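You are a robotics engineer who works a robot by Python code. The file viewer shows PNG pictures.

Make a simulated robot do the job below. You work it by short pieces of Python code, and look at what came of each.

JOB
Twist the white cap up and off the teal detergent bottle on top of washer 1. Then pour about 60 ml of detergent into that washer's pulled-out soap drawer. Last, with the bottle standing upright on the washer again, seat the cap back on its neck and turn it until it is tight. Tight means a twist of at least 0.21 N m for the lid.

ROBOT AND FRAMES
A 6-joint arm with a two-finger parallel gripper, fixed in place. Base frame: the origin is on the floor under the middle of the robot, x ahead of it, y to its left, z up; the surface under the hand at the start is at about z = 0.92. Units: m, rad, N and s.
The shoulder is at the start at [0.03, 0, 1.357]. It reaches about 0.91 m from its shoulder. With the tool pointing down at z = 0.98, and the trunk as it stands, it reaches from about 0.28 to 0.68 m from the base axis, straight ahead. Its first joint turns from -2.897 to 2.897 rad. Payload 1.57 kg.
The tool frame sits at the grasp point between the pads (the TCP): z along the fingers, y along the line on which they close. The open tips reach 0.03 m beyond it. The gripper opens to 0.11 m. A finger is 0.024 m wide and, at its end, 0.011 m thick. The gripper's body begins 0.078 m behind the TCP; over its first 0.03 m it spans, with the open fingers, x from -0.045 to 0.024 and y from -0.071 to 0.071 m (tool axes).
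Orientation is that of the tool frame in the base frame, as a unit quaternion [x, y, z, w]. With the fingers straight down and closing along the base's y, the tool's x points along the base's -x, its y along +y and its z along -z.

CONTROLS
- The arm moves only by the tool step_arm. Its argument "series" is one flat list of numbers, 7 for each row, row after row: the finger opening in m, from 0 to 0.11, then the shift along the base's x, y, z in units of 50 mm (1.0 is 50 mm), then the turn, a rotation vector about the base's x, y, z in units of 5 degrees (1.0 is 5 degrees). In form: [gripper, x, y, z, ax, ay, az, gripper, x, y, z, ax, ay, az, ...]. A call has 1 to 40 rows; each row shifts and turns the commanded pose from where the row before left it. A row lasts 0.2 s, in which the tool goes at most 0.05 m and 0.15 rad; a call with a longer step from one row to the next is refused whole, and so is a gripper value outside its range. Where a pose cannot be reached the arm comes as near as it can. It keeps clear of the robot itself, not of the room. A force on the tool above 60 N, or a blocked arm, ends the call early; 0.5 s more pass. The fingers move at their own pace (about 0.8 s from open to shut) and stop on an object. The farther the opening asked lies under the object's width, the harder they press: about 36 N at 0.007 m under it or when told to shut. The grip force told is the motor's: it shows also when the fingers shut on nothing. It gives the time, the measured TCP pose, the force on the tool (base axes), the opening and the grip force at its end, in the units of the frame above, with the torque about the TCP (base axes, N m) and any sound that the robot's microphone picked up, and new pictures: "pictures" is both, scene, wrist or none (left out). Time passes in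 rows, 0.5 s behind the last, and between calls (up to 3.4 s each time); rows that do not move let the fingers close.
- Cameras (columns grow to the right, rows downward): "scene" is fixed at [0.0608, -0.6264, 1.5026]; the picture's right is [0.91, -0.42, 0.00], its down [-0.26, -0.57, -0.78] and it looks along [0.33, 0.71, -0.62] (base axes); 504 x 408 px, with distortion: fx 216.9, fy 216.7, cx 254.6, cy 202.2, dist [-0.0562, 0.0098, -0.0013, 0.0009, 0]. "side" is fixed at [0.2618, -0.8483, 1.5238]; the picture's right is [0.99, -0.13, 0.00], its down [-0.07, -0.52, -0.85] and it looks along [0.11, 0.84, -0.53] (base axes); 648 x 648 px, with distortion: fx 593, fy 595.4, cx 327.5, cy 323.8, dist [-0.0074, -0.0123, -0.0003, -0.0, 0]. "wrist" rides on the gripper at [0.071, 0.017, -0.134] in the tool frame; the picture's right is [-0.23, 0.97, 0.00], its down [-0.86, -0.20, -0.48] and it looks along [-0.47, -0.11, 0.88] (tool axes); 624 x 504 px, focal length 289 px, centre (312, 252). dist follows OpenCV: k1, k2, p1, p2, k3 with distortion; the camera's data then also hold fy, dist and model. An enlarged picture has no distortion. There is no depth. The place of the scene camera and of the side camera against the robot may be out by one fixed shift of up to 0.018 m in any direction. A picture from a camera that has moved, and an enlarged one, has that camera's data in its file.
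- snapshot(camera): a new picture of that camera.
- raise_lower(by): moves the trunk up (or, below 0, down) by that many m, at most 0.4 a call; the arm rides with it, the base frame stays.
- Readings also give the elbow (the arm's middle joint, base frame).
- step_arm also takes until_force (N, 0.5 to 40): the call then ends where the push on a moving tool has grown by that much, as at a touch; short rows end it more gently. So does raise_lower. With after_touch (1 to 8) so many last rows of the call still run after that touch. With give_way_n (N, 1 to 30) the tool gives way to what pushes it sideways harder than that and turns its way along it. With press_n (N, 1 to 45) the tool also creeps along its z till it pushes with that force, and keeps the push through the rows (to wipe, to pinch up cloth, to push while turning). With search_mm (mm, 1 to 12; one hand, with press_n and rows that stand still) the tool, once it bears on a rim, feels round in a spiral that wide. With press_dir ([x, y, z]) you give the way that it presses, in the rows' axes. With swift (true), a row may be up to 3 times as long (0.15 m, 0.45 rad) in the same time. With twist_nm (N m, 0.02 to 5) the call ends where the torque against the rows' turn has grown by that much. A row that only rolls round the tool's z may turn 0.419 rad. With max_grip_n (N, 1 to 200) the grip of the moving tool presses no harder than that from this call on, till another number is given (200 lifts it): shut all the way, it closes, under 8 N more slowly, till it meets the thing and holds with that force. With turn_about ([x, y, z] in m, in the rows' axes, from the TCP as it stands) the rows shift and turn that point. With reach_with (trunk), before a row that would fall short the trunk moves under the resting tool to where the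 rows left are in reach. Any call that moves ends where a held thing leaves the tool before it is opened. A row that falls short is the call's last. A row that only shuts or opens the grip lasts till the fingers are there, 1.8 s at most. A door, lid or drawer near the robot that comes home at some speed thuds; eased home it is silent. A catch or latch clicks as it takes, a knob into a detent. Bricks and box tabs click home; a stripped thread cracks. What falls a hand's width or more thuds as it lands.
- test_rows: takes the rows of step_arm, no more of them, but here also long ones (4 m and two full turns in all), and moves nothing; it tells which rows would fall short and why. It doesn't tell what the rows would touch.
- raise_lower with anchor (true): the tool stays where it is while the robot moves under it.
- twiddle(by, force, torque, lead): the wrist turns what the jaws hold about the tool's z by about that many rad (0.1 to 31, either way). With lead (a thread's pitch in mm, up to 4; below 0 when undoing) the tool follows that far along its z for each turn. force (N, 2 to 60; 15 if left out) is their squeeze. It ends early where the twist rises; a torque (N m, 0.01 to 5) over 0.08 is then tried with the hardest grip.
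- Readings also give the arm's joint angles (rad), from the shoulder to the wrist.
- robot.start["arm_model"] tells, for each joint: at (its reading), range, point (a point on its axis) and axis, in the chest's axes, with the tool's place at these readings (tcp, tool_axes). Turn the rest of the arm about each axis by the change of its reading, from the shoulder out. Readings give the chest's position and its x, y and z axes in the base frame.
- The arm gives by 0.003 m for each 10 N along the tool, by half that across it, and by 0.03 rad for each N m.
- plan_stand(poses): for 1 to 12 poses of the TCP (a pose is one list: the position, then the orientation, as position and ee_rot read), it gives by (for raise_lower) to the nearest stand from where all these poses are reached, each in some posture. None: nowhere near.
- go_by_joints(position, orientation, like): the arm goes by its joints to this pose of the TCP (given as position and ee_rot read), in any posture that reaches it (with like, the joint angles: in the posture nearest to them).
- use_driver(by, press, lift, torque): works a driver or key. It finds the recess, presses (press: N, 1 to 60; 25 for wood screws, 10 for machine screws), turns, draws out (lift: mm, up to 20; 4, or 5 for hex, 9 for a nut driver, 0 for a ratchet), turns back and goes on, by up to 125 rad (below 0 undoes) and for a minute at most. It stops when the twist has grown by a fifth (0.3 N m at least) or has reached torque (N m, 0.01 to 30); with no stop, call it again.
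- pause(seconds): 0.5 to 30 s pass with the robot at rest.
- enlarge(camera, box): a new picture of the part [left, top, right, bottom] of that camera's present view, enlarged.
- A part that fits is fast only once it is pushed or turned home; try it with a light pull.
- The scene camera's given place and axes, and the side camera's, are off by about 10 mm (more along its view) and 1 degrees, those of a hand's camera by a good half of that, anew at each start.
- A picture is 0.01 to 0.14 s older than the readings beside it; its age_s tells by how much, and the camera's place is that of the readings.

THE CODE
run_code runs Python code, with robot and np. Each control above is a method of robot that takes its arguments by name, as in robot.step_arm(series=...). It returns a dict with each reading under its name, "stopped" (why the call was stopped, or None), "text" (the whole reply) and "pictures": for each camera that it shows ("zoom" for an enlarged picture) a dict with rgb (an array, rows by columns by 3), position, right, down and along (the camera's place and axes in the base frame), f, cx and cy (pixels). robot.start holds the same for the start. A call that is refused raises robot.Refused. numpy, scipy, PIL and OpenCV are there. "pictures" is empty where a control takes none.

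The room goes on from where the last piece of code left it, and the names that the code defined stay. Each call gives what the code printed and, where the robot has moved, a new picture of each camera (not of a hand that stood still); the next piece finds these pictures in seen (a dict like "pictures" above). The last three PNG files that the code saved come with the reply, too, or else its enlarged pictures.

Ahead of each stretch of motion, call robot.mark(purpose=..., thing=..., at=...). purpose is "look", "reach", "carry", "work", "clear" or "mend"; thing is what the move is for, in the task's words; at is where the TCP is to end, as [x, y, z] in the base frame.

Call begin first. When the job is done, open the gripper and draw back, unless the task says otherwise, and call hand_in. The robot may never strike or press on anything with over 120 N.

Request:
begin()

```text
The code runs in /workdir/runs/start0.
time_s: 0.0
position: [0.4961, -0.2181, 1.3074]
ee_rot: [0.0, 1.0, 0.0, 0.0]
wrist_force: [-0.8, 1.5, 0.0]
wrist_torque: [0.02, 0.01, -0.02]
grip_width: 0.1101
gripper_force: 0.1
joint angles: [0.438, 0.538, 0.0, 1.408, -0.405, 1.415, -0.841]
elbow: [0.2176, -0.0864, 1.6326]
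trunk travel left (down, up): [-0.35, 0.24]
chest position: [-0.0001, -0.0003, 1.3573]
chest axes: [[1.0, 0.0, 0.0], [0.0, 1.0, 0.0], [0.0, 0.0, 1.0]]
at 0 s; pictures: scene, wrist, side
```

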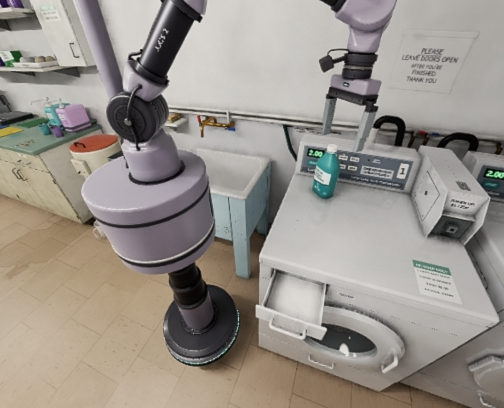

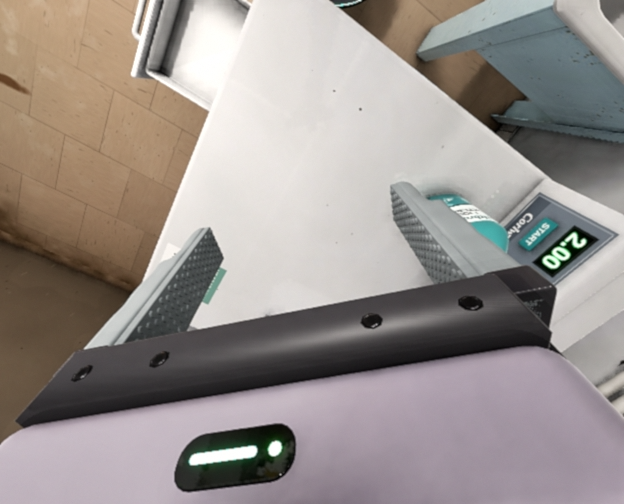

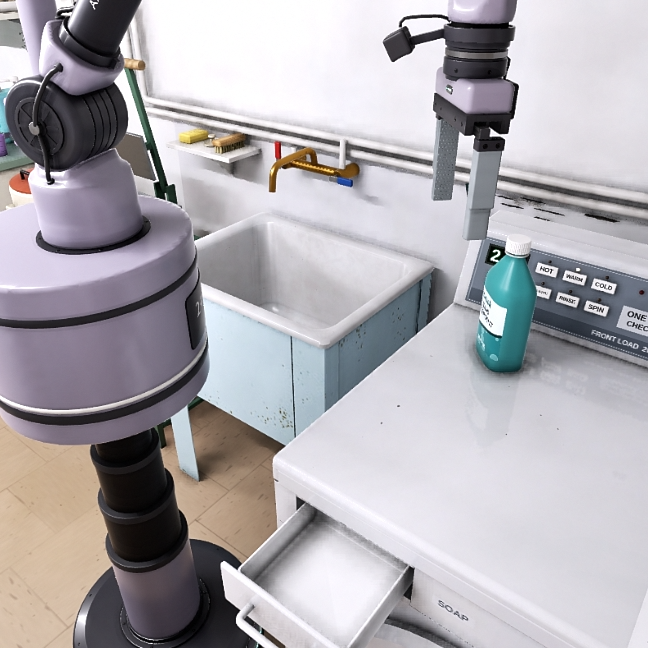

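```python
import json
from PIL import Image
s=robot.start
for k,v in s.items():
    if k not in('pictures',): print(k, v)
for c,p in s['pictures'].items():
    print(c,{k:(v if k!='rgb' else v.shape) for k,v in p.items()})
def zoom(cam,box,name):
    r=robot.enlarge(camera=cam,box=box)
    p=r['pictures']['zoom']
    Image.fromarray(p['rgb']).save(name+'.png')
    print(name,{k:(v if k!='rgb' else v.shape) for k,v in p.items()})
    return p
z1=zoom('side',[430,225,590,385],'z1')
z2=zoom('scene',[290,135,360,205],'z2')
z3=zoom('side',[210,450,430,648],'z3')
```

```text
stopped None
text time_s: 0.0
position: [0.4961, -0.2181, 1.3074]
ee_rot: [0.0, 1.0, 0.0, 0.0]
wrist_force: [-0.8, 1.5, 0.0]
wrist_torque: [0.02, 0.01, -0.02]
grip_width: 0.1101
gripper_force: 0.1
joint angles: [0.438, 0.538, 0.0, 1.408, -0.405, 1.415, -0.841]
elbow: [0.2176, -0.0864, 1.6326]
trunk travel left (down, up): [-0.35, 0.24]
chest position: [-0.0001, -0.0003, 1.3573]
chest axes: [[1.0, 0.0, 0.0], [0.0, 1.0, 0.0], [0.0, 0.0, 1.0]]
time_s 0.0
position [0.4961, -0.2181, 1.3074]
ee_rot [0.0, 1.0, 0.0, 0.0]
wrist_force [-0.8, 1.5, 0.0]
wrist_torque [0.02, 0.01, -0.02]
grip_width 0.1101
gripper_force 0.1
joint angles [0.438, 0.538, 0.0, 1.408, -0.405, 1.415, -0.841]
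elbow [0.2176, -0.0864, 1.6326]
trunk travel left (down, up) [-0.35, 0.24]
chest position [-0.0001, -0.0003, 1.3573]
chest axes [[1.0, 0.0, 0.0], [0.0, 1.0, 0.0], [0.0, 0.0, 1.0]]
arm_model {'at': [0.43755, 0.53704, 0.0, 1.40935, -0.40404, 1.41476, -0.84142], 'range': [[-2.86234, 2.86234], [-1.46608, 2.05949], [0.0, 0.0], [0.03491, 2.56563], [-2.86234, 2.86234], [-2.86234, 2.86234], [-3.00197, 3.00197]], 'point': [[0.03, 0.0, -0.1619], [0.03, 0.0, 0.0], [0.0777, -0.0223, 0.0885], [0.2174, -0.0877, 0.2762], [0.315, -0.1333, 0.273], [0.4965, -0.2182, 0.194], [0.4965, -0.2182, 0.124]], 'axis': [[0.0, 0.0, -1.0], [0.4237, 0.9058, 0.0], [0.0, 0.0, 0.0], [0.4237, 0.9058, 0.0], [0.8427, -0.3942, -0.3667], [0.6457, 0.5769, -0.5002], [0.0, 0.0, -1.0]], 'slides': [False, False, False, False, False, False, False], 'tcp': [0.4965, -0.2182, -0.049], 'tool_axes': [[-1.0, 0.0001, 0.0], [0.0001, 1.0, 0.0], [0.0, 0.0, -1.0]]}
scene {'position': array([ 0.0608, -0.6264,  1.5026]), 'right': array([ 0.9088, -0.4172,  0.    ]), 'down': array([-0.2598, -0.566 , -0.7824]), 'along': array([ 0.3264,  0.7111, -0.6228]), 'f': 216.9, 'cx': 254.6, 'cy': 202.2, 'fy': 216.7, 'dist': array([-0.0562,  0.0098, -0.0013,  0.0009,  0.    ]), 'model': 'radial', 'age_s': 0.094, 'rgb': (408, 504, 3)}
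wrist {'position': array([ 0.4232, -0.2022,  1.4421]), 'right': array([ 0.2274,  0.9738, -0.001 ]), 'down': array([ 0.8558, -0.1992,  0.4774]), 'along': array([ 0.4647, -0.1094, -0.8787]), 'f': 288.9, 'cx': 312.0, 'cy': 252.0, 'age_s': 0.054, 'rgb': (504, 624, 3)}
side {'position': array([ 0.2618, -0.8483,  1.5238]), 'right': array([ 0.9917, -0.1285,  0.    ]), 'down': array([-0.068 , -0.5244, -0.8487]), 'along': array([ 0.1091,  0.8417, -0.5288]), 'f': 593.0, 'cx': 327.5, 'cy': 323.8, 'fy': 595.4, 'dist': array([-0.0074, -0.0123, -0.0003, -0.    ,  0.    ]), 'model': 'radial', 'age_s': 0.118, 'rgb': (648, 648, 3)}
z1 {'position': array([ 0.2618, -0.8483,  1.5238]), 'right': array([ 0.9917, -0.1285,  0.    ]), 'down': array([-0.068 , -0.5244, -0.8487]), 'along': array([ 0.1091,  0.8417, -0.5288]), 'f': 2392.5, 'cx': -413.7, 'cy': 399.4, 'age_s': 0.118, 'rgb': (648, 648, 3)}
z2 {'position': array([ 0.0608, -0.6264,  1.5026]), 'right': array([ 0.9088, -0.4172,  0.    ]), 'down': array([-0.2598, -0.566 , -0.7824]), 'along': array([ 0.3264,  0.7111, -0.6228]), 'f': 1243.7, 'cx': -156.9, 'cy': 391.4, 'age_s': 0.094, 'rgb': (408, 504, 3)}
z3 {'position': array([ 0.2618, -0.8483,  1.5238]), 'right': array([ 0.9917, -0.1285,  0.    ]), 'down': array([-0.068 , -0.5244, -0.8487]), 'along': array([ 0.1091,  0.8417, -0.5288]), 'f': 1739.3, 'cx': 346.0, 'cy': -323.1, 'age_s': 0.118, 'rgb': (648, 648, 3)}
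at 0 s; pictures: z1.png, z2.png, z3.png
```

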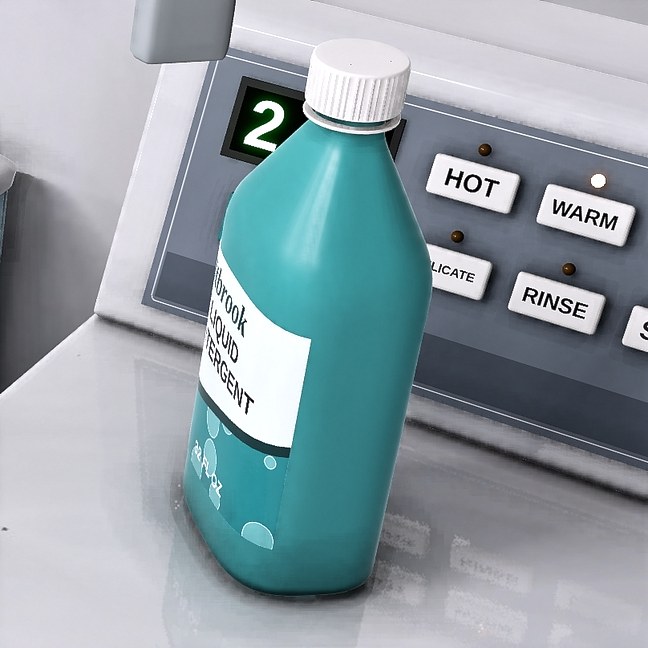

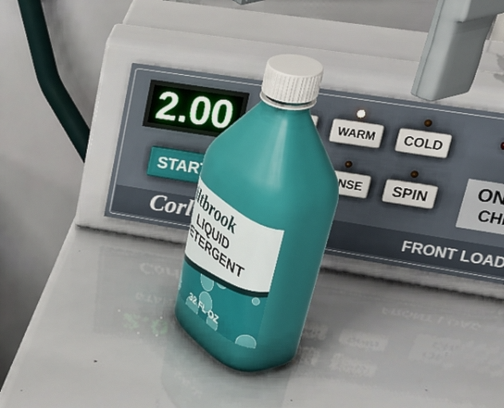

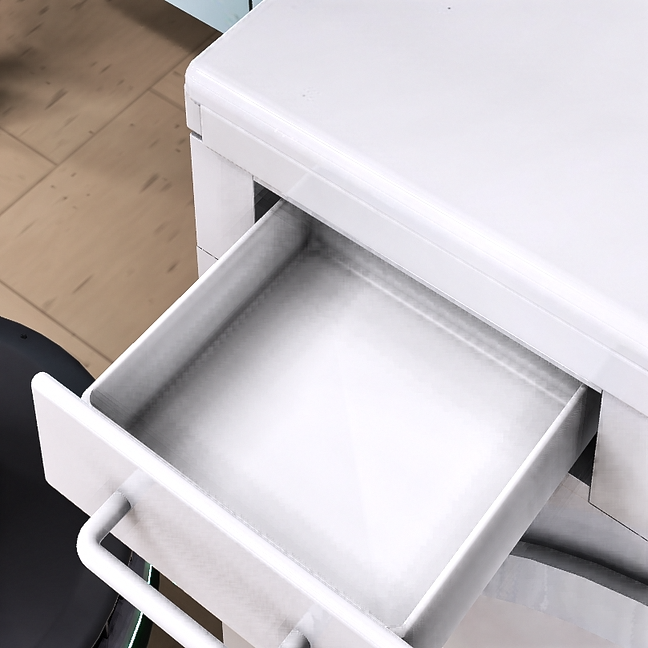

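```python
import cv2
from scipy.spatial.transform import Rotation as Rot
def ray(p,u,v):
    fx=p['f']; fy=p.get('fy',fx)
    if 'dist' in p and p['dist'] is not None:
        K=np.array([[fx,0,p['cx']],[0,fy,p['cy']],[0,0,1.]])
        x,y=cv2.undistortPoints(np.array([[[u,v]]],float),K,np.array(p['dist'],float))[0,0]
    else:
        x,y=(u-p['cx'])/fx,(v-p['cy'])/fy
    d=np.array(p['along'])+x*np.array(p['right'])+y*np.array(p['down'])
    return np.array(p['position'],float),d/np.linalg.norm(d)
def proj(p,X):
    d=np.array(X,float)-np.array(p['position'])
    x,y,z=d@np.array(p['right']),d@np.array(p['down']),d@np.array(p['along'])
    x/=z;y/=z
    if 'dist' in p and p['dist'] is not None:
        k1,k2,p1,p2,k3=p['dist']; r2=x*x+y*y; c=1+k1*r2+k2*r2**2+k3*r2**3
        x,y=x*c+2*p1*x*y+p2*(r2+2*x*x), y*c+p1*(r2+2*y*y)+2*p2*x*y
    return np.array([p['cx']+p['f']*x,p['cy']+p.get('fy',p['f'])*y])
def tri(*obs):
    A=np.zeros((3,3));b=np.zeros(3);rs=[]
    for p,u,v in obs:
        o,d=ray(p,u,v);M=np.eye(3)-np.outer(d,d);A+=M;b+=M@o;rs.append((o,M))
    X=np.linalg.solve(A,b)
    return X,[round(float(np.linalg.norm(M@(X-o))),4) for o,M in rs]
def onz(p,u,v,z):
    o,d=ray(p,u,v);return o+d*(z-o[2])/d[2]
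np.set_printoptions(precision=4,suppress=True)
print('cap top',tri((z1,361,59),(z2,295,66)))
print('WARM lamp',tri((z1,598,181),(z2,361,114)))
z4=zoom('side',[410,100,540,250],'z4')
z5=zoom('scene',[310,75,395,160],'z5')
z6=zoom('scene',[245,255,345,355],'z6')
```

```text
cap top (array([ 0.6751, -0.0269,  1.1444]), [0.0036, 0.0036])
WARM lamp (array([0.8346, 0.0463, 1.0442]), [0.0035, 0.0035])
z4 {'position': array([ 0.2618, -0.8483,  1.5238]), 'right': array([ 0.9917, -0.1285,  0.    ]), 'down': array([-0.068 , -0.5244, -0.8487]), 'along': array([ 0.1091,  0.8417, -0.5288]), 'f': 2562.5, 'cx': -314.7, 'cy': 965.6, 'age_s': 0.118, 'rgb': (648, 648, 3)}
z5 {'position': array([ 0.0608, -0.6264,  1.5026]), 'right': array([ 0.9088, -0.4172,  0.    ]), 'down': array([-0.2598, -0.566 , -0.7824]), 'along': array([ 0.3264,  0.7111, -0.6228]), 'f': 988.8, 'cx': -206.8, 'cy': 601.6, 'age_s': 0.094, 'rgb': (408, 504, 3)}
z6 {'position': array([ 0.0608, -0.6264,  1.5026]), 'right': array([ 0.9088, -0.4172,  0.    ]), 'down': array([-0.2598, -0.566 , -0.7824]), 'along': array([ 0.3264,  0.7111, -0.6228]), 'f': 836.5, 'cx': 90.6, 'cy': -205.0, 'age_s': 0.094, 'rgb': (408, 504, 3)}
at 0 s; pictures: z4.png, z5.png, z6.png
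```

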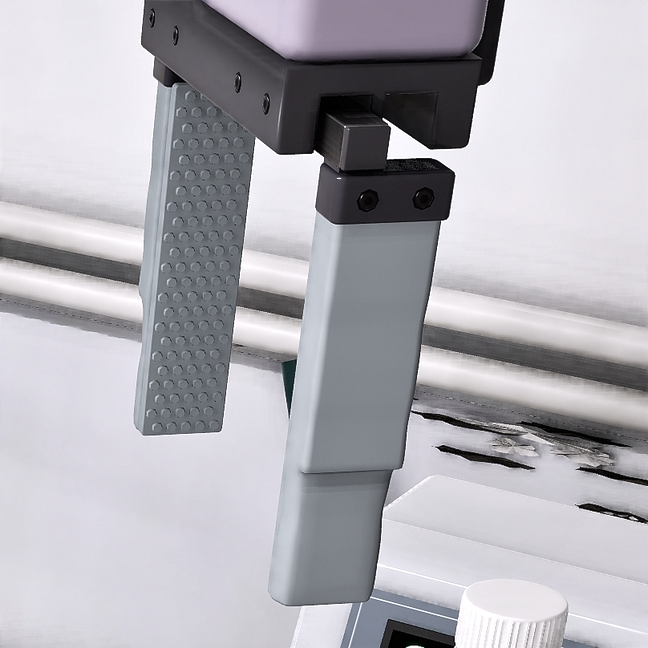

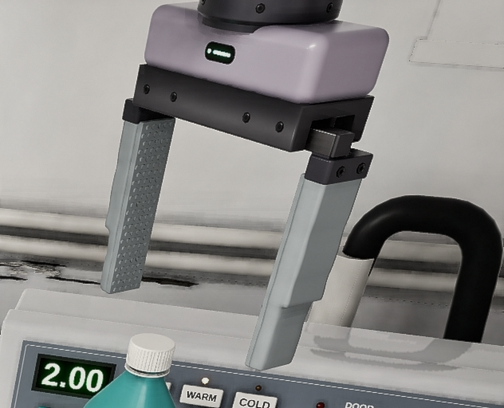

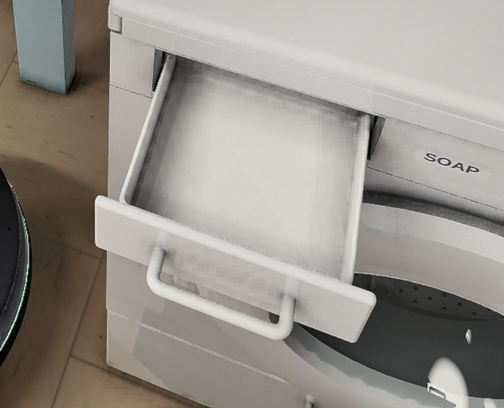

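```python
P=np.array([0.4961,-0.2181,1.3074])
for nm,d in [('far in -x',(-.012,.055,-.03)),('far in +x',(.012,.055,-.03)),('near out -x',(-.012,-.066,-.03)),('near out +x',(.012,-.066,-.03)),('near in -x',(-.012,-.055,-.03)),('far out -x',(-.012,.066,-.03))]:
    print(nm,proj(z4,P+d),proj(z5,P+d),proj(s['pictures']['wrist'],P+d))
print(tri((z4,143,435),(z5,109,293)), tri((z4,221,431),(z5,139,288)))
print(tri((z4,284,605),(z5,256,371)), tri((z4,371,600),(z5,273,367)))
w0=s['pictures']['wrist']
z7=zoom('wrist',[380,150,624,330],'z7')
z8=zoom('wrist',[110,0,370,200],'z8')
z9=zoom('scene',[395,135,504,255],'z9')
```

```text
far in -x [149.269  386.3143] [104.5524 282.7676] [401.1791 193.2795]
far in +x [230.7169 382.6828] [135.6191 276.8106] [404.4149 229.9041]
near out -x [287.6408 550.9045] [251.546  359.9684] [207.6351 235.8151]
near out +x [381.6396 546.0059] [285.4854 351.9019] [221.8255 267.4732]
near in -x [273.238  533.7727] [236.2095 351.9136] [224.0587 232.2056]
far out -x [138.577  373.5965] [ 93.2266 276.8193] [420.2906 189.0793]
(array([ 0.4811, -0.1723,  1.2705]), [0.0039, 0.0039]) (array([ 0.5037, -0.1728,  1.2705]), [0.0036, 0.0036])
(array([ 0.483 , -0.2903,  1.2698]), [0.0038, 0.0038]) (array([ 0.5104, -0.2781,  1.2629]), [0.0025, 0.0025])
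z7 {'position': array([ 0.4232, -0.2022,  1.4421]), 'right': array([ 0.2274,  0.9738, -0.001 ]), 'down': array([ 0.8558, -0.1992,  0.4774]), 'along': array([ 0.4647, -0.1094, -0.8787]), 'f': 738.9, 'cx': -173.9, 'cy': 282.7, 'age_s': 0.054, 'rgb': (504, 624, 3)}
z8 {'position': array([ 0.4232, -0.2022,  1.4421]), 'right': array([ 0.2274,  0.9738, -0.001 ]), 'down': array([ 0.8558, -0.1992,  0.4774]), 'along': array([ 0.4647, -0.1094, -0.8787]), 'f': 693.4, 'cx': 484.8, 'cy': 604.8, 'age_s': 0.054, 'rgb': (504, 624, 3)}
z9 {'position': array([ 0.0608, -0.6264,  1.5026]), 'right': array([ 0.9088, -0.4172,  0.    ]), 'down': array([-0.2598, -0.566 , -0.7824]), 'along': array([ 0.3264,  0.7111, -0.6228]), 'f': 691.5, 'cx': -394.0, 'cy': 226.9, 'age_s': 0.094, 'rgb': (408, 504, 3)}
at 0 s; pictures: z7.png, z8.png, z9.png
```

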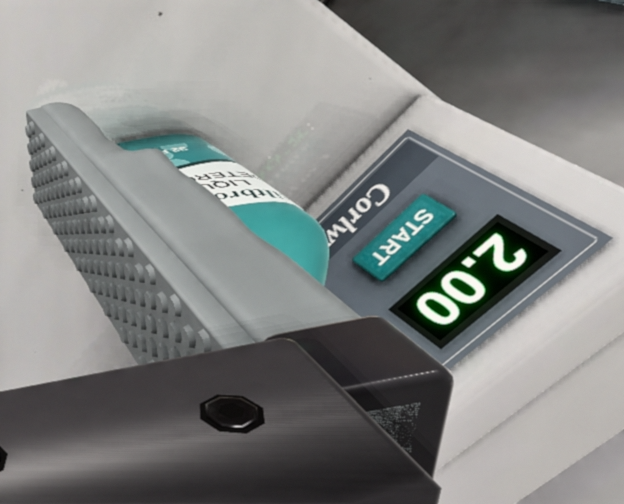

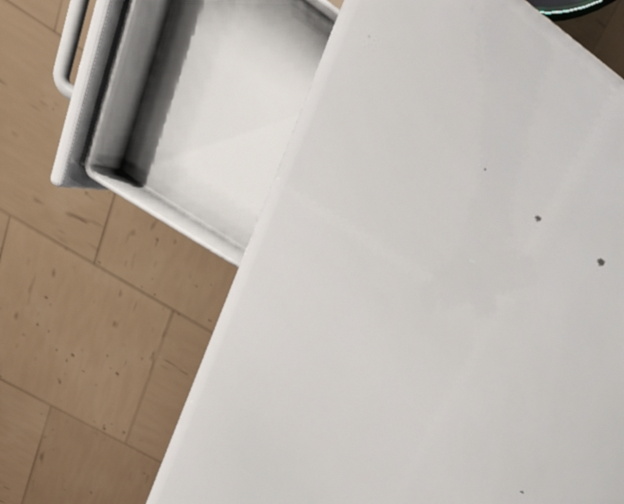

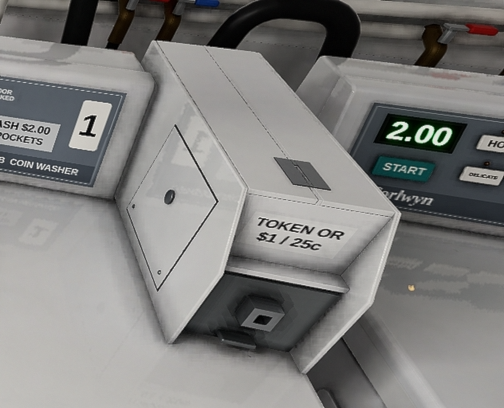

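```python
za=zoom('side',[340,330,500,490],'za')
zb=zoom('scene',[255,185,345,265],'zb')
zc=zoom('wrist',[170,150,470,330],'zc')
```

```text
za {'position': array([ 0.2618, -0.8483,  1.5238]), 'right': array([ 0.9917, -0.1285,  0.    ]), 'down': array([-0.068 , -0.5244, -0.8487]), 'along': array([ 0.1091,  0.8417, -0.5288]), 'f': 2397.4, 'cx': -50.8, 'cy': -23.8, 'age_s': 0.118, 'rgb': (648, 648, 3)}
zb {'position': array([ 0.0608, -0.6264,  1.5026]), 'right': array([ 0.9088, -0.4172,  0.    ]), 'down': array([-0.2598, -0.566 , -0.7824]), 'along': array([ 0.3264,  0.7111, -0.6228]), 'f': 1092.0, 'cx': 20.4, 'cy': 87.0, 'age_s': 0.094, 'rgb': (408, 504, 3)}
zc {'position': array([ 0.4232, -0.2022,  1.4421]), 'right': array([ 0.2274,  0.9738, -0.001 ]), 'down': array([ 0.8558, -0.1992,  0.4774]), 'along': array([ 0.4647, -0.1094, -0.8787]), 'f': 601.0, 'cx': 295.4, 'cy': 277.0, 'age_s': 0.054, 'rgb': (504, 624, 3)}
at 0 s; pictures: za.png, zb.png, zc.png
```

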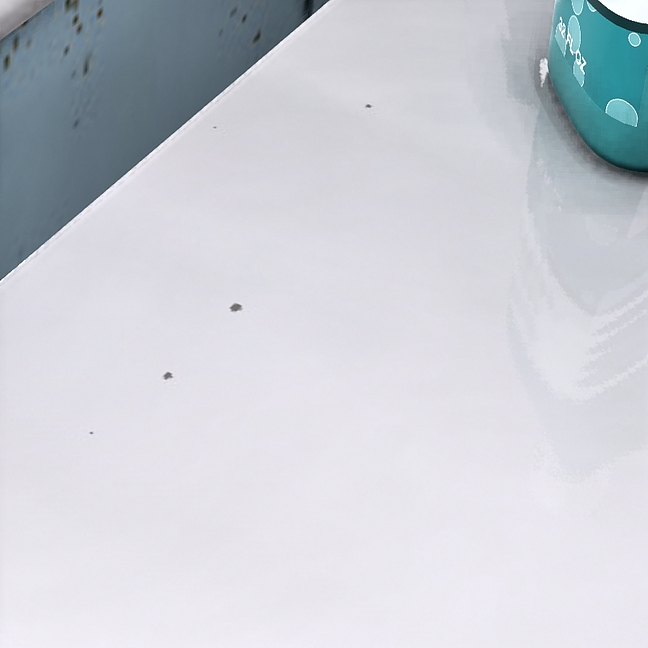

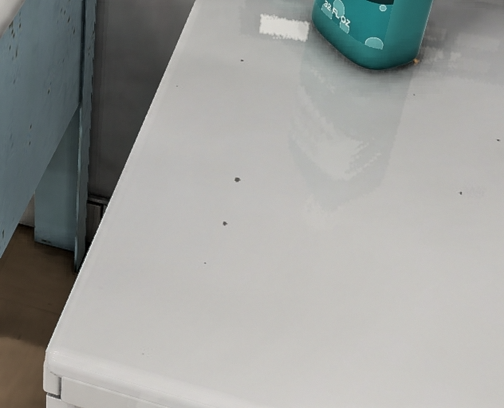

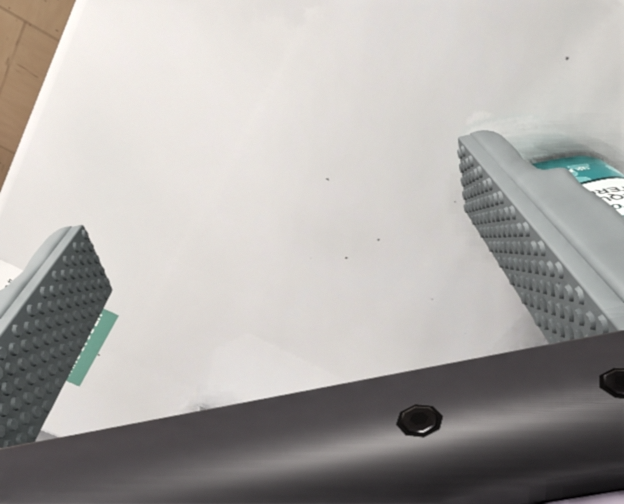

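```python
from scipy.optimize import least_squares
camof={id(z):c for z,c in [(z1,'side'),(z3,'side'),(z4,'side'),(za,'side'),(z2,'scene'),(z5,'scene'),(z6,'scene'),(z9,'scene'),(zb,'scene'),(z7,'wrist'),(z8,'wrist'),(zc,'wrist')]}
pts={
 'speckA':[(za,235.5,307.5),(zb,237,179.5),(z8,601,262)],
 'speckB':[(za,167.5,376),(zb,225,223.5),(z8,537.5,218)],
 'speckC':[(za,91.5,433),(zb,205,263),(z8,485,169.5)],
 'speckD':[(za,368,106),(zb,242,60.5),(zc,567,58.5),(z7,160.5,13.5)],
 'speckE':[(zb,461,193),(zc,327.5,179.5),(z8,522,492)],
 'cap':[(z1,361,59),(z2,295,66)],
 'warm':[(z1,598,181),(z2,361,114)],
 'disp_tl':[(z1,242,77),(z2,151,79),(z7,560,250)],
 'disp_bl':[(z1,220,155),(z2,143,122),(z7,499,215)],
 'panel_bl':[(z1,141,305),(z2,104,216),(z7,409,129)],
 'panel_tl':[(z1,215,56),(z2,132,63),(z7,612,238)],
 'drawer_fl':[(z3,40,377),(z6,100,199)],
 'drawer_fr':[(z6,371,296),(z8,58,181)],
}
known=[((-.012,.055,-.03),[(z4,143,435),(z5,109,293),(zc,458,139)]),
       ((.012,.055,-.03),[(z4,221,431),(z5,139,288),(zc,464,209)]),
       ((-.012,-.055,-.03),[(z4,270,590),(z5,245,364),(zc,82,226)]),
       ((.012,-.055,-.03),[(zc,112,289)]),
       ((0,-.066,-.03),[(z4,328,603)])]
cn=['side','scene','wrist']
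def adj(p,e):
    q=dict(p);Rm=Rot.from_rotvec(e[3:]).as_matrix()
    q['position']=np.array(p['position'])+e[:3]
    for k in('right','down','along'):q[k]=Rm@np.array(p[k])
    return q
names=list(pts)
X0=np.concatenate([np.zeros(18)]+[tri(*pts[n])[0] for n in names])
def res(x):
    E={c:x[6*i:6*i+6] for i,c in enumerate(cn)};r=[]
    for c in cn:
        sc=0.6 if c=='wrist' else 1
        r+=list(E[c][:3]/(0.008*sc))+list(E[c][3:]/(0.012*sc))
    for i,n in enumerate(names):
        X=x[18+3*i:21+3*i]
        for p,u,v in pts[n]:
            r+=list((proj(adj(p,E[camof[id(p)]]),X)-[u,v])/(3 if n.startswith('drawer') or n=='cap' else 1.2))
        if n.startswith('speck'): r.append((X[2]-x[20])/0.0003)
    for d,ob in known:
        for p,u,v in ob:
            r+=list((proj(adj(p,E[camof[id(p)]]),P+d)-[u,v])/3)
    return np.array(r)
sol=least_squares(res,X0,loss='soft_l1')
print(sol.cost)
E={c:sol.x[6*i:6*i+6] for i,c in enumerate(cn)};print(E)
for i,n in enumerate(names):print(n,sol.x[18+3*i:21+3*i])
print(np.round(res(sol.x),1))
```

```text
15.39554632271868
{'side': array([ 0.0029,  0.0074,  0.0089,  0.004 ,  0.0012, -0.001 ]), 'scene': array([ 0.0019,  0.0078,  0.003 ,  0.006 ,  0.0048, -0.0016]), 'wrist': array([ 0.0049,  0.0064, -0.0013,  0.0023, -0.0114, -0.0053])}
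speckA [ 0.4714 -0.1241  0.9229]
speckB [ 0.4364 -0.1604  0.9229]
speckC [ 0.4021 -0.1876  0.9229]
speckD [0.5616 0.004  0.9229]
speckE [ 0.6176 -0.2092  0.9229]
cap [ 0.6805 -0.0135  1.1499]
warm [0.8419 0.0618 1.0483]
disp_tl [0.7176 0.1793 1.0547]
disp_bl [0.7096 0.172  1.0174]
panel_bl [0.6773 0.1665 0.9379]
panel_tl [0.714  0.2047 1.0563]
drawer_fl [ 0.1938 -0.3407  0.8721]
drawer_fr [ 0.3367 -0.48    0.8695]
[ 0.4  0.9  1.1  0.3  0.1 -0.1  0.2  1.   0.4  0.5  0.4 -0.1  1.   1.3
 -0.3  0.3 -1.6 -0.7  0.1 -0.  -0.  -0.1 -0.1 -0.1  0.   0.1  0.  -0.3
  0.1 -0.   0.1  0.   0.2 -0.1 -0.1  0.  -0.2 -0.2 -0.1 -0.1  0.5 -0.1
 -0.5  0.3 -0.1 -0.1  0.3  0.1  0.  -0.2  0.  -0.2 -0.1  0.1 -0.  -0.
  0.1  0.  -0.2 -0.1  0.4  0.1 -0.9 -0.7  0.4  0.8 -0.1  0.3  0.4  0.
 -0.5 -0.   1.8  0.   0.1 -0.3  0.3 -0.  -0.6 -0.   0.4  0.9 -1.7 -0.5
  3.  -0.2 -0.7  0.1 -0.1 -0.1  0.2 -0.1 -0.  -0.   0.1 -0.1  0.   0.4
  0.3 -0.7 -0.8  1.1  0.   0.8 -0.2  0.1  2.  -1.1 -0.6 -0.2 -0.   0.4
 -1.2  0.6  0.5  0.1  0.1]
at 0 s; pictures: none, as the robot has not moved
```

```python
def cal(p,c=None): return adj(p,E[c or camof[id(p)]])
def zoomc(cam,box,name):
    r=robot.enlarge(camera=cam,box=box)
    p=r['pictures']['zoom']
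    Image.fromarray(p['rgb']).save(name+'.png')
    return adj(p,E[cam]) if cam!='wrist' else p
y1=zoomc('side',[488,225,548,285],'y1')
y2=zoomc('scene',[315,138,347,166],'y2')
Z=0.9229
for nm,p,uv in [('side base',z1,[(184,505),(190,528),(210,560),(235,585),(262,594),(300,597),(340,595),(362,588),(369,575)]),('scene base',z2,[(176,312),(182,330),(205,350),(230,367),(252,373),(275,370),(290,362)])]:
    for u,v in uv: print(nm,onz(cal(p),u,v,Z))
print('panel foot',onz(cal(z1),95,316,Z),onz(cal(z1),648,497,Z),onz(cal(z2),76,226,Z),onz(cal(z2),504,296,Z),onz(cal(z9),110,200,Z))
print('coinbox',onz(cal(z9),170,343,Z),onz(cal(z9),118,205,Z),onz(cal(z9),303,372,Z))
print('drawer',[onz(cal(z3),u,v,0.865) for u,v in[(88,397),(285,203),(585,385),(402,634)]])
print('drawer',[onz(cal(z6),u,v,0.865) for u,v in[(123,199),(171,58),(367,116),(347,280)]])
print(tri((cal(z3),88,397),(cal(z6),123,199)),tri((cal(z3),402,634),(cal(z6),347,280),(cal(z8),91,169)))
print('washer corner',tri((cal(z3),187,72),(cal(zb),46,355)))
print('front edge',onz(cal(z8),343,0,Z-.004),onz(cal(z8),147,503,Z-.004))
```

```text
side base [0.6476 0.0122 0.9229]
side base [ 0.6441 -0.0057  0.9229]
side base [ 0.6444 -0.0304  0.9229]
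side base [ 0.6486 -0.0496  0.9229]
side base [ 0.6577 -0.0574  0.9229]
side base [ 0.673  -0.0616  0.9229]
side base [ 0.6905 -0.0625  0.9229]
side base [ 0.7019 -0.0589  0.9229]
side base [ 0.7087 -0.0502  0.9229]
scene base [0.6584 0.0315 0.9229]
scene base [0.6473 0.0087 0.9229]
scene base [ 0.6471 -0.0211  0.9229]
scene base [ 0.6507 -0.0472  0.9229]
scene base [ 0.661  -0.0605  0.9229]
scene base [ 0.6794 -0.065   0.9229]
scene base [ 0.6967 -0.0619  0.9229]
panel foot [0.661  0.1843 0.9229] [ 0.8586 -0.0094  0.9229] [0.6598 0.1821 0.9229] [ 0.9183 -0.0656  0.9229] [ 1.0396 -0.1962  0.9229]
coinbox [ 0.8482 -0.4042  0.9229] [ 1.0386 -0.2089  0.9229] [ 0.9346 -0.4901  0.9229]
drawer [array([ 0.214 , -0.3484,  0.865 ]), array([ 0.3103, -0.2518,  0.865 ]), array([ 0.431 , -0.3709,  0.865 ]), array([ 0.3338, -0.4694,  0.865 ])]
drawer [array([ 0.2115, -0.3448,  0.865 ]), array([ 0.3055, -0.2511,  0.865 ]), array([ 0.4257, -0.3684,  0.865 ]), array([ 0.3302, -0.4635,  0.865 ])]
(array([ 0.2135, -0.3409,  0.8553]), [0.0004, 0.0004]) (array([ 0.3343, -0.4615,  0.8532]), [0.0014, 0.001, 0.0015])
washer corner (array([ 0.2671, -0.2062,  0.9141]), [0.0001, 0.0001])
front edge [ 0.3019 -0.2481  0.9189] [ 0.5583 -0.5009  0.9189]
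at 0 s; pictures: y1.png, y2.png
```

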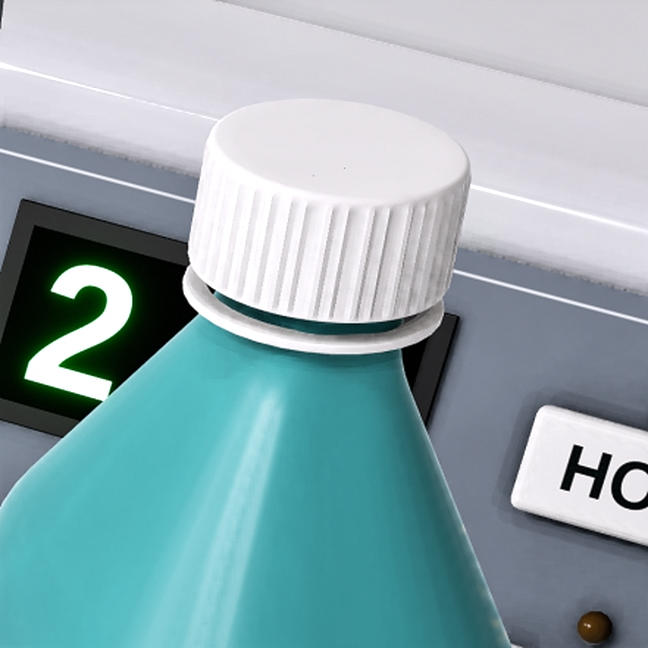

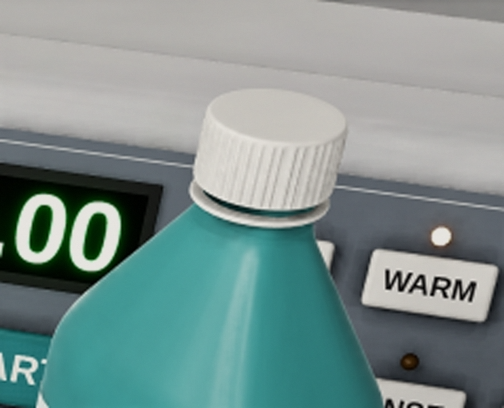

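```python
print(tri((y1,338,151),(y2,277,117)))
def tealmask(rgb):
    a=rgb.astype(int);return ((a[...,1]-a[...,0]>25)&(a[...,2]-a[...,0]>22)&(abs(a[...,1]-a[...,2])<25)).astype(np.uint8)
def outline(p,roi=None):
    m=tealmask(p['rgb'])
    if roi is not None: m=m*roi
    m=cv2.morphologyEx(m,cv2.MORPH_OPEN,np.ones((3,3),np.uint8))
    n,l,st,_=cv2.connectedComponentsWithStats(m)
    keep=[i for i in range(1,n) if st[i,4]>1500]
    ys,xs=np.nonzero(np.isin(l,keep))
    return cv2.convexHull(np.c_[xs,ys].astype(np.float32))[:,0]
roi=np.ones((408,504),np.uint8)
cv2.fillPoly(roi,[np.array([[140,140],[204,150],[198,182],[140,182]])],0)
h1=outline(z1);h2=outline(z2,roi)
def bottle_pts(q,n=48):
    cx,cy,yaw,a,b,ex,hs,hn,rn,hb=q
    t=np.linspace(0,2*np.pi,n,endpoint=False)
    sx=np.sign(np.cos(t))*abs(np.cos(t))**(2/ex);sy=np.sign(np.sin(t))*abs(np.sin(t))**(2/ex)
    L=[np.c_[(b-hb)*sx,(a-hb)*sy,0*t],np.c_[b*sx,a*sy,0*t+hb*1.5],np.c_[b*sx,a*sy,0*t+hs],np.c_[rn*np.cos(t),rn*np.sin(t),0*t+hn]]
    X=np.vstack(L)@Rot.from_euler('z',yaw).as_matrix().T+[cx,cy,Z]
    return X
def projN(p,X):
    d=X-p['position'];z=d@p['along'];return np.c_[p['cx']+p['f']*(d@p['right'])/z,p['cy']+p.get('fy',p['f'])*(d@p['down'])/z]
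angs=np.deg2rad(np.r_[np.arange(-50,235,5)]);D=np.c_[np.cos(angs),np.sin(angs)]
def rb(q):
    X=bottle_pts(q,120);r=[]
    for p,h in((cal(z1),h1),(cal(z2),h2)):
        r+=list(((projN(p,X)@D.T).max(0)-(h@D.T).max(0))/p['f']*1000)
    r+=[(q[7]-0.2)*1000,(q[0]-0.6805)*500,(q[1]+0.0135)*500]
    return np.array(r)
q0=[0.68,-0.0135,0.1,0.048,0.032,3,0.15,0.2,0.016,0.004]
sb=least_squares(rb,q0,x_scale=[.01,.01,.1,.01,.01,1,.01,.01,.01,.01],loss='soft_l1');print(sb.x,sb.cost)
for nm,p in(('o1',cal(z1)),('o2',cal(z2))):
    im=p['rgb'].copy()
    for u,v in projN(p,bottle_pts(sb.x)):cv2.circle(im,(int(round(u)),int(round(v))),1,(255,0,0),-1)
    Image.fromarray(im).save(nm+'.png')
for T in(2,2,2):
    r=robot.pause(seconds=T);print(r['time_s'],r['wrist_force'],r['wrist_torque'])
print(r['text'])
```

```text
(array([ 0.68  , -0.0143,  1.1505]), [0.0004, 0.0004])
[ 0.6795 -0.0134 -0.0525  0.05    0.0352  3.1267  0.1488  0.1979  0.0135
  0.0038] 15.668236833534003
2.0 [-0.4, 0.5, 1.0] [-0.05, 0.01, 0.0]
4.0 [-0.3, 0.0, 0.1] [-0.02, -0.01, 0.0]
6.0 [0.5, -0.7, -0.1] [-0.02, 0.02, -0.03]
time_s: 6.0
position: [0.4961, -0.2181, 1.3074]
ee_rot: [0.0, 1.0, 0.0, 0.0]
wrist_force: [0.5, -0.7, -0.1]
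mean force: [0.15, 0.05, 0.1]
wrist_torque: [-0.02, 0.02, -0.03]
grip_width: 0.1101
gripper_force: 0.1
joint angles: [0.438, 0.538, 0.0, 1.408, -0.405, 1.415, -0.841]
elbow: [0.2176, -0.0864, 1.6326]
trunk travel left (down, up): [-0.35, 0.24]
chest position: [-0.0001, -0.0003, 1.3573]
chest axes: [[1.0, 0.0, 0.0], [0.0, 1.0, 0.0], [0.0, 0.0, 1.0]]
at 6 s; pictures: scene, wrist, side, o1.png, o2.png
```

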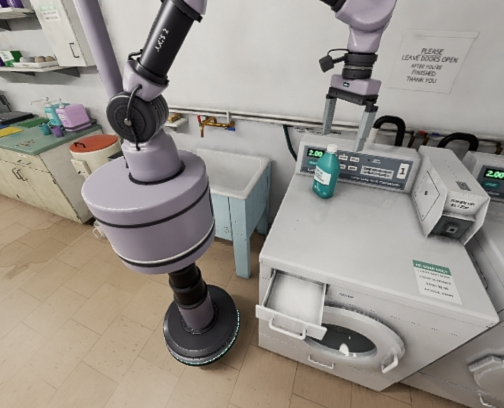

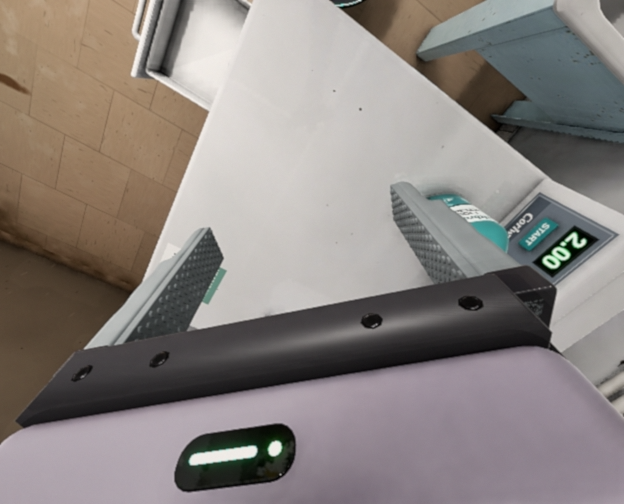

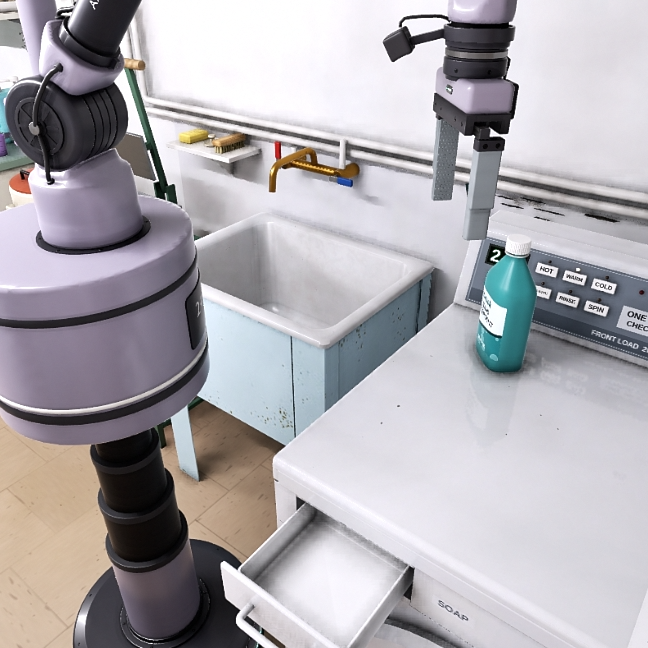

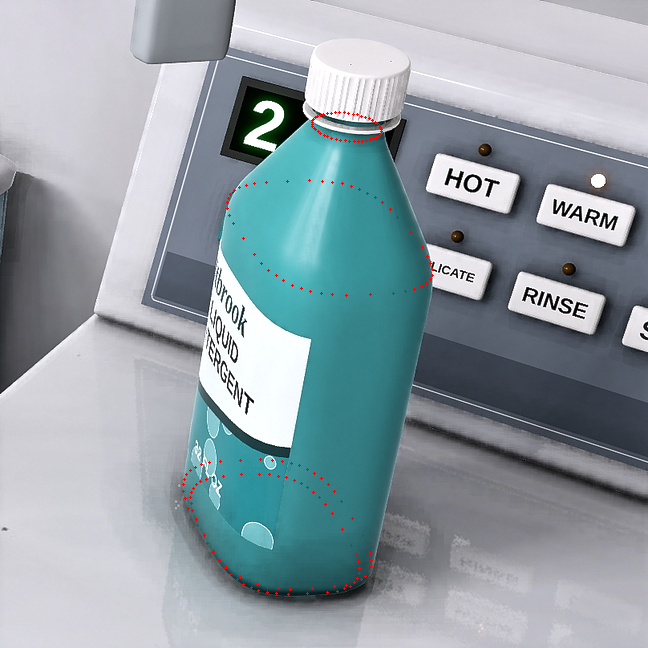

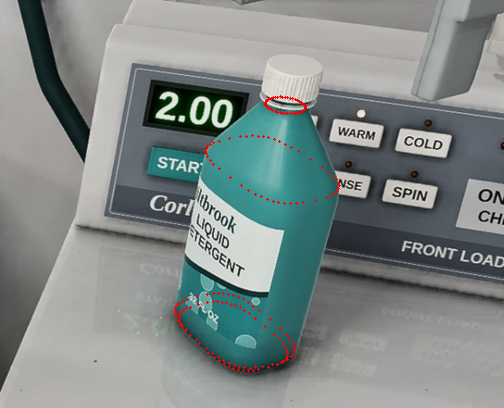

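```python
AM=s['arm_model'];JI=[0,1,3,4,5,6]
def fk(q,chest=(0,0,1.3573)):
    Rm=np.eye(3);t=np.zeros(3);pts_=[]
    for i in JI:
        a=np.array(AM['axis'][i]);a=a/np.linalg.norm(a);p=np.array(AM['point'][i])
        pts_.append(Rm@p+t+chest)
        Ri=Rot.from_rotvec(a*(q[i]-AM['at'][i])).as_matrix()
        t=t+Rm@(p-Ri@p);Rm=Rm@Ri
    return Rm@np.array(AM['tcp'])+t+chest,Rm@np.array(AM['tool_axes']).T,pts_
def ik(pos,Rm,q0,chest=(0,0,1.3573)):
    def f(x):
        q=np.array(q0,float);q[JI]=x;p,Rr,_=fk(q,chest)
        return np.r_[(p-pos)*5,Rot.from_matrix(Rr@Rm.T).as_rotvec()]
    so=least_squares(f,np.array(q0,float)[JI],method='lm');q=np.array(q0,float);q[JI]=so.x
    return q,np.linalg.norm(so.fun)
def Rdown(yaw): return Rot.from_euler('z',yaw)*Rot.from_quat([0,1,0,0])
CMD={'p':np.array(s['position']),'R':Rot.from_quat(s['ee_rot']),'g':0.11}
def rows_from(poses,start=None):
    p0,R0=start or (CMD['p'],CMD['R']);out=[]
    for g,p,Rr in poses:
        out+=[float(g)]+list((np.array(p)-p0)/0.05)+list((Rr*R0.inv()).as_rotvec()/np.deg2rad(5))
        p0,R0=np.array(p),Rr
    return [float(x) for x in out]
def follow(poses,q0,chest=(0,0,1.3573),every=4):
    q=np.array(q0,float)
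    for i,(g,p,Rr) in enumerate(poses):
        q,e=ik(np.array(p),Rr.as_matrix(),q,chest)
        if i%every==0 or i==len(poses)-1 or e>1e-3: print(i,np.array(p),np.round(q,2),round(e,4))
    return q
def smooth(t): return t*t*(3-2*t)
def trap(n,ramp=0.2):
    t=(np.arange(n)+0.5)/n;v=np.minimum(1,np.minimum(t,1-t)/ramp);return np.cumsum(v)/v.sum()
CAP=np.array([0.680,-0.014,1.1505])
p0=CMD['p'];p1=CAP+[0,0,0.075]
yaw1=np.deg2rad(-235)
T=trap(32,0.1)
poses=[(0.11-0.04*t,np.r_[p0[:2]+(p1[:2]-p0[:2])*smooth(t),p0[2]+(p1[2]-p0[2])*t*t],Rdown(yaw1*t)) for t in T]
q=follow(poses,s['joint angles'])
print(robot.test_rows(series=rows_from(poses))['text'])
```

```text
0 [ 0.4961 -0.2181  1.3074] [ 0.44  0.54  0.    1.41 -0.4   1.41 -0.82] 0.0
4 [ 0.5032 -0.2102  1.3063] [ 0.42  0.55  0.    1.4  -0.4   1.41 -0.34] 0.0
8 [ 0.5263 -0.1846  1.302 ] [ 0.36  0.59  0.    1.35 -0.41  1.43  0.29] 0.0
12 [ 0.5597 -0.1475  1.2946] [ 0.27  0.66  0.    1.25 -0.42  1.47  0.93] 0.0
16 [ 0.5976 -0.1054  1.284 ] [ 0.18  0.76  0.    1.09 -0.45  1.53  1.56] 0.0
20 [ 0.634  -0.0651  1.2702] [ 0.11  0.89  0.    0.89 -0.49  1.62  2.17] 0.0
24 [ 0.663  -0.0329  1.2534] [ 0.05  1.04  0.    0.65 -0.54  1.74  2.74] 0.0
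28 [ 0.6787 -0.0154  1.2333] [ 0.02  1.17  0.    0.45 -0.58  1.84  3.3 ] 0.0
31 [ 0.68   -0.014   1.2255] [ 0.02  1.18  0.    0.45 -0.57  1.82  3.51] 0.0
would fall short: row 28, 30, 31 (row 28: joint 6 at its end (1 is at the shoulder); short by 0.005 m and 0.105 rad; another posture of the arm reaches the last pose; with reach_with the robot looks for a place from which the rows are in reach)
at 6 s; pictures: scene, wrist, side
```

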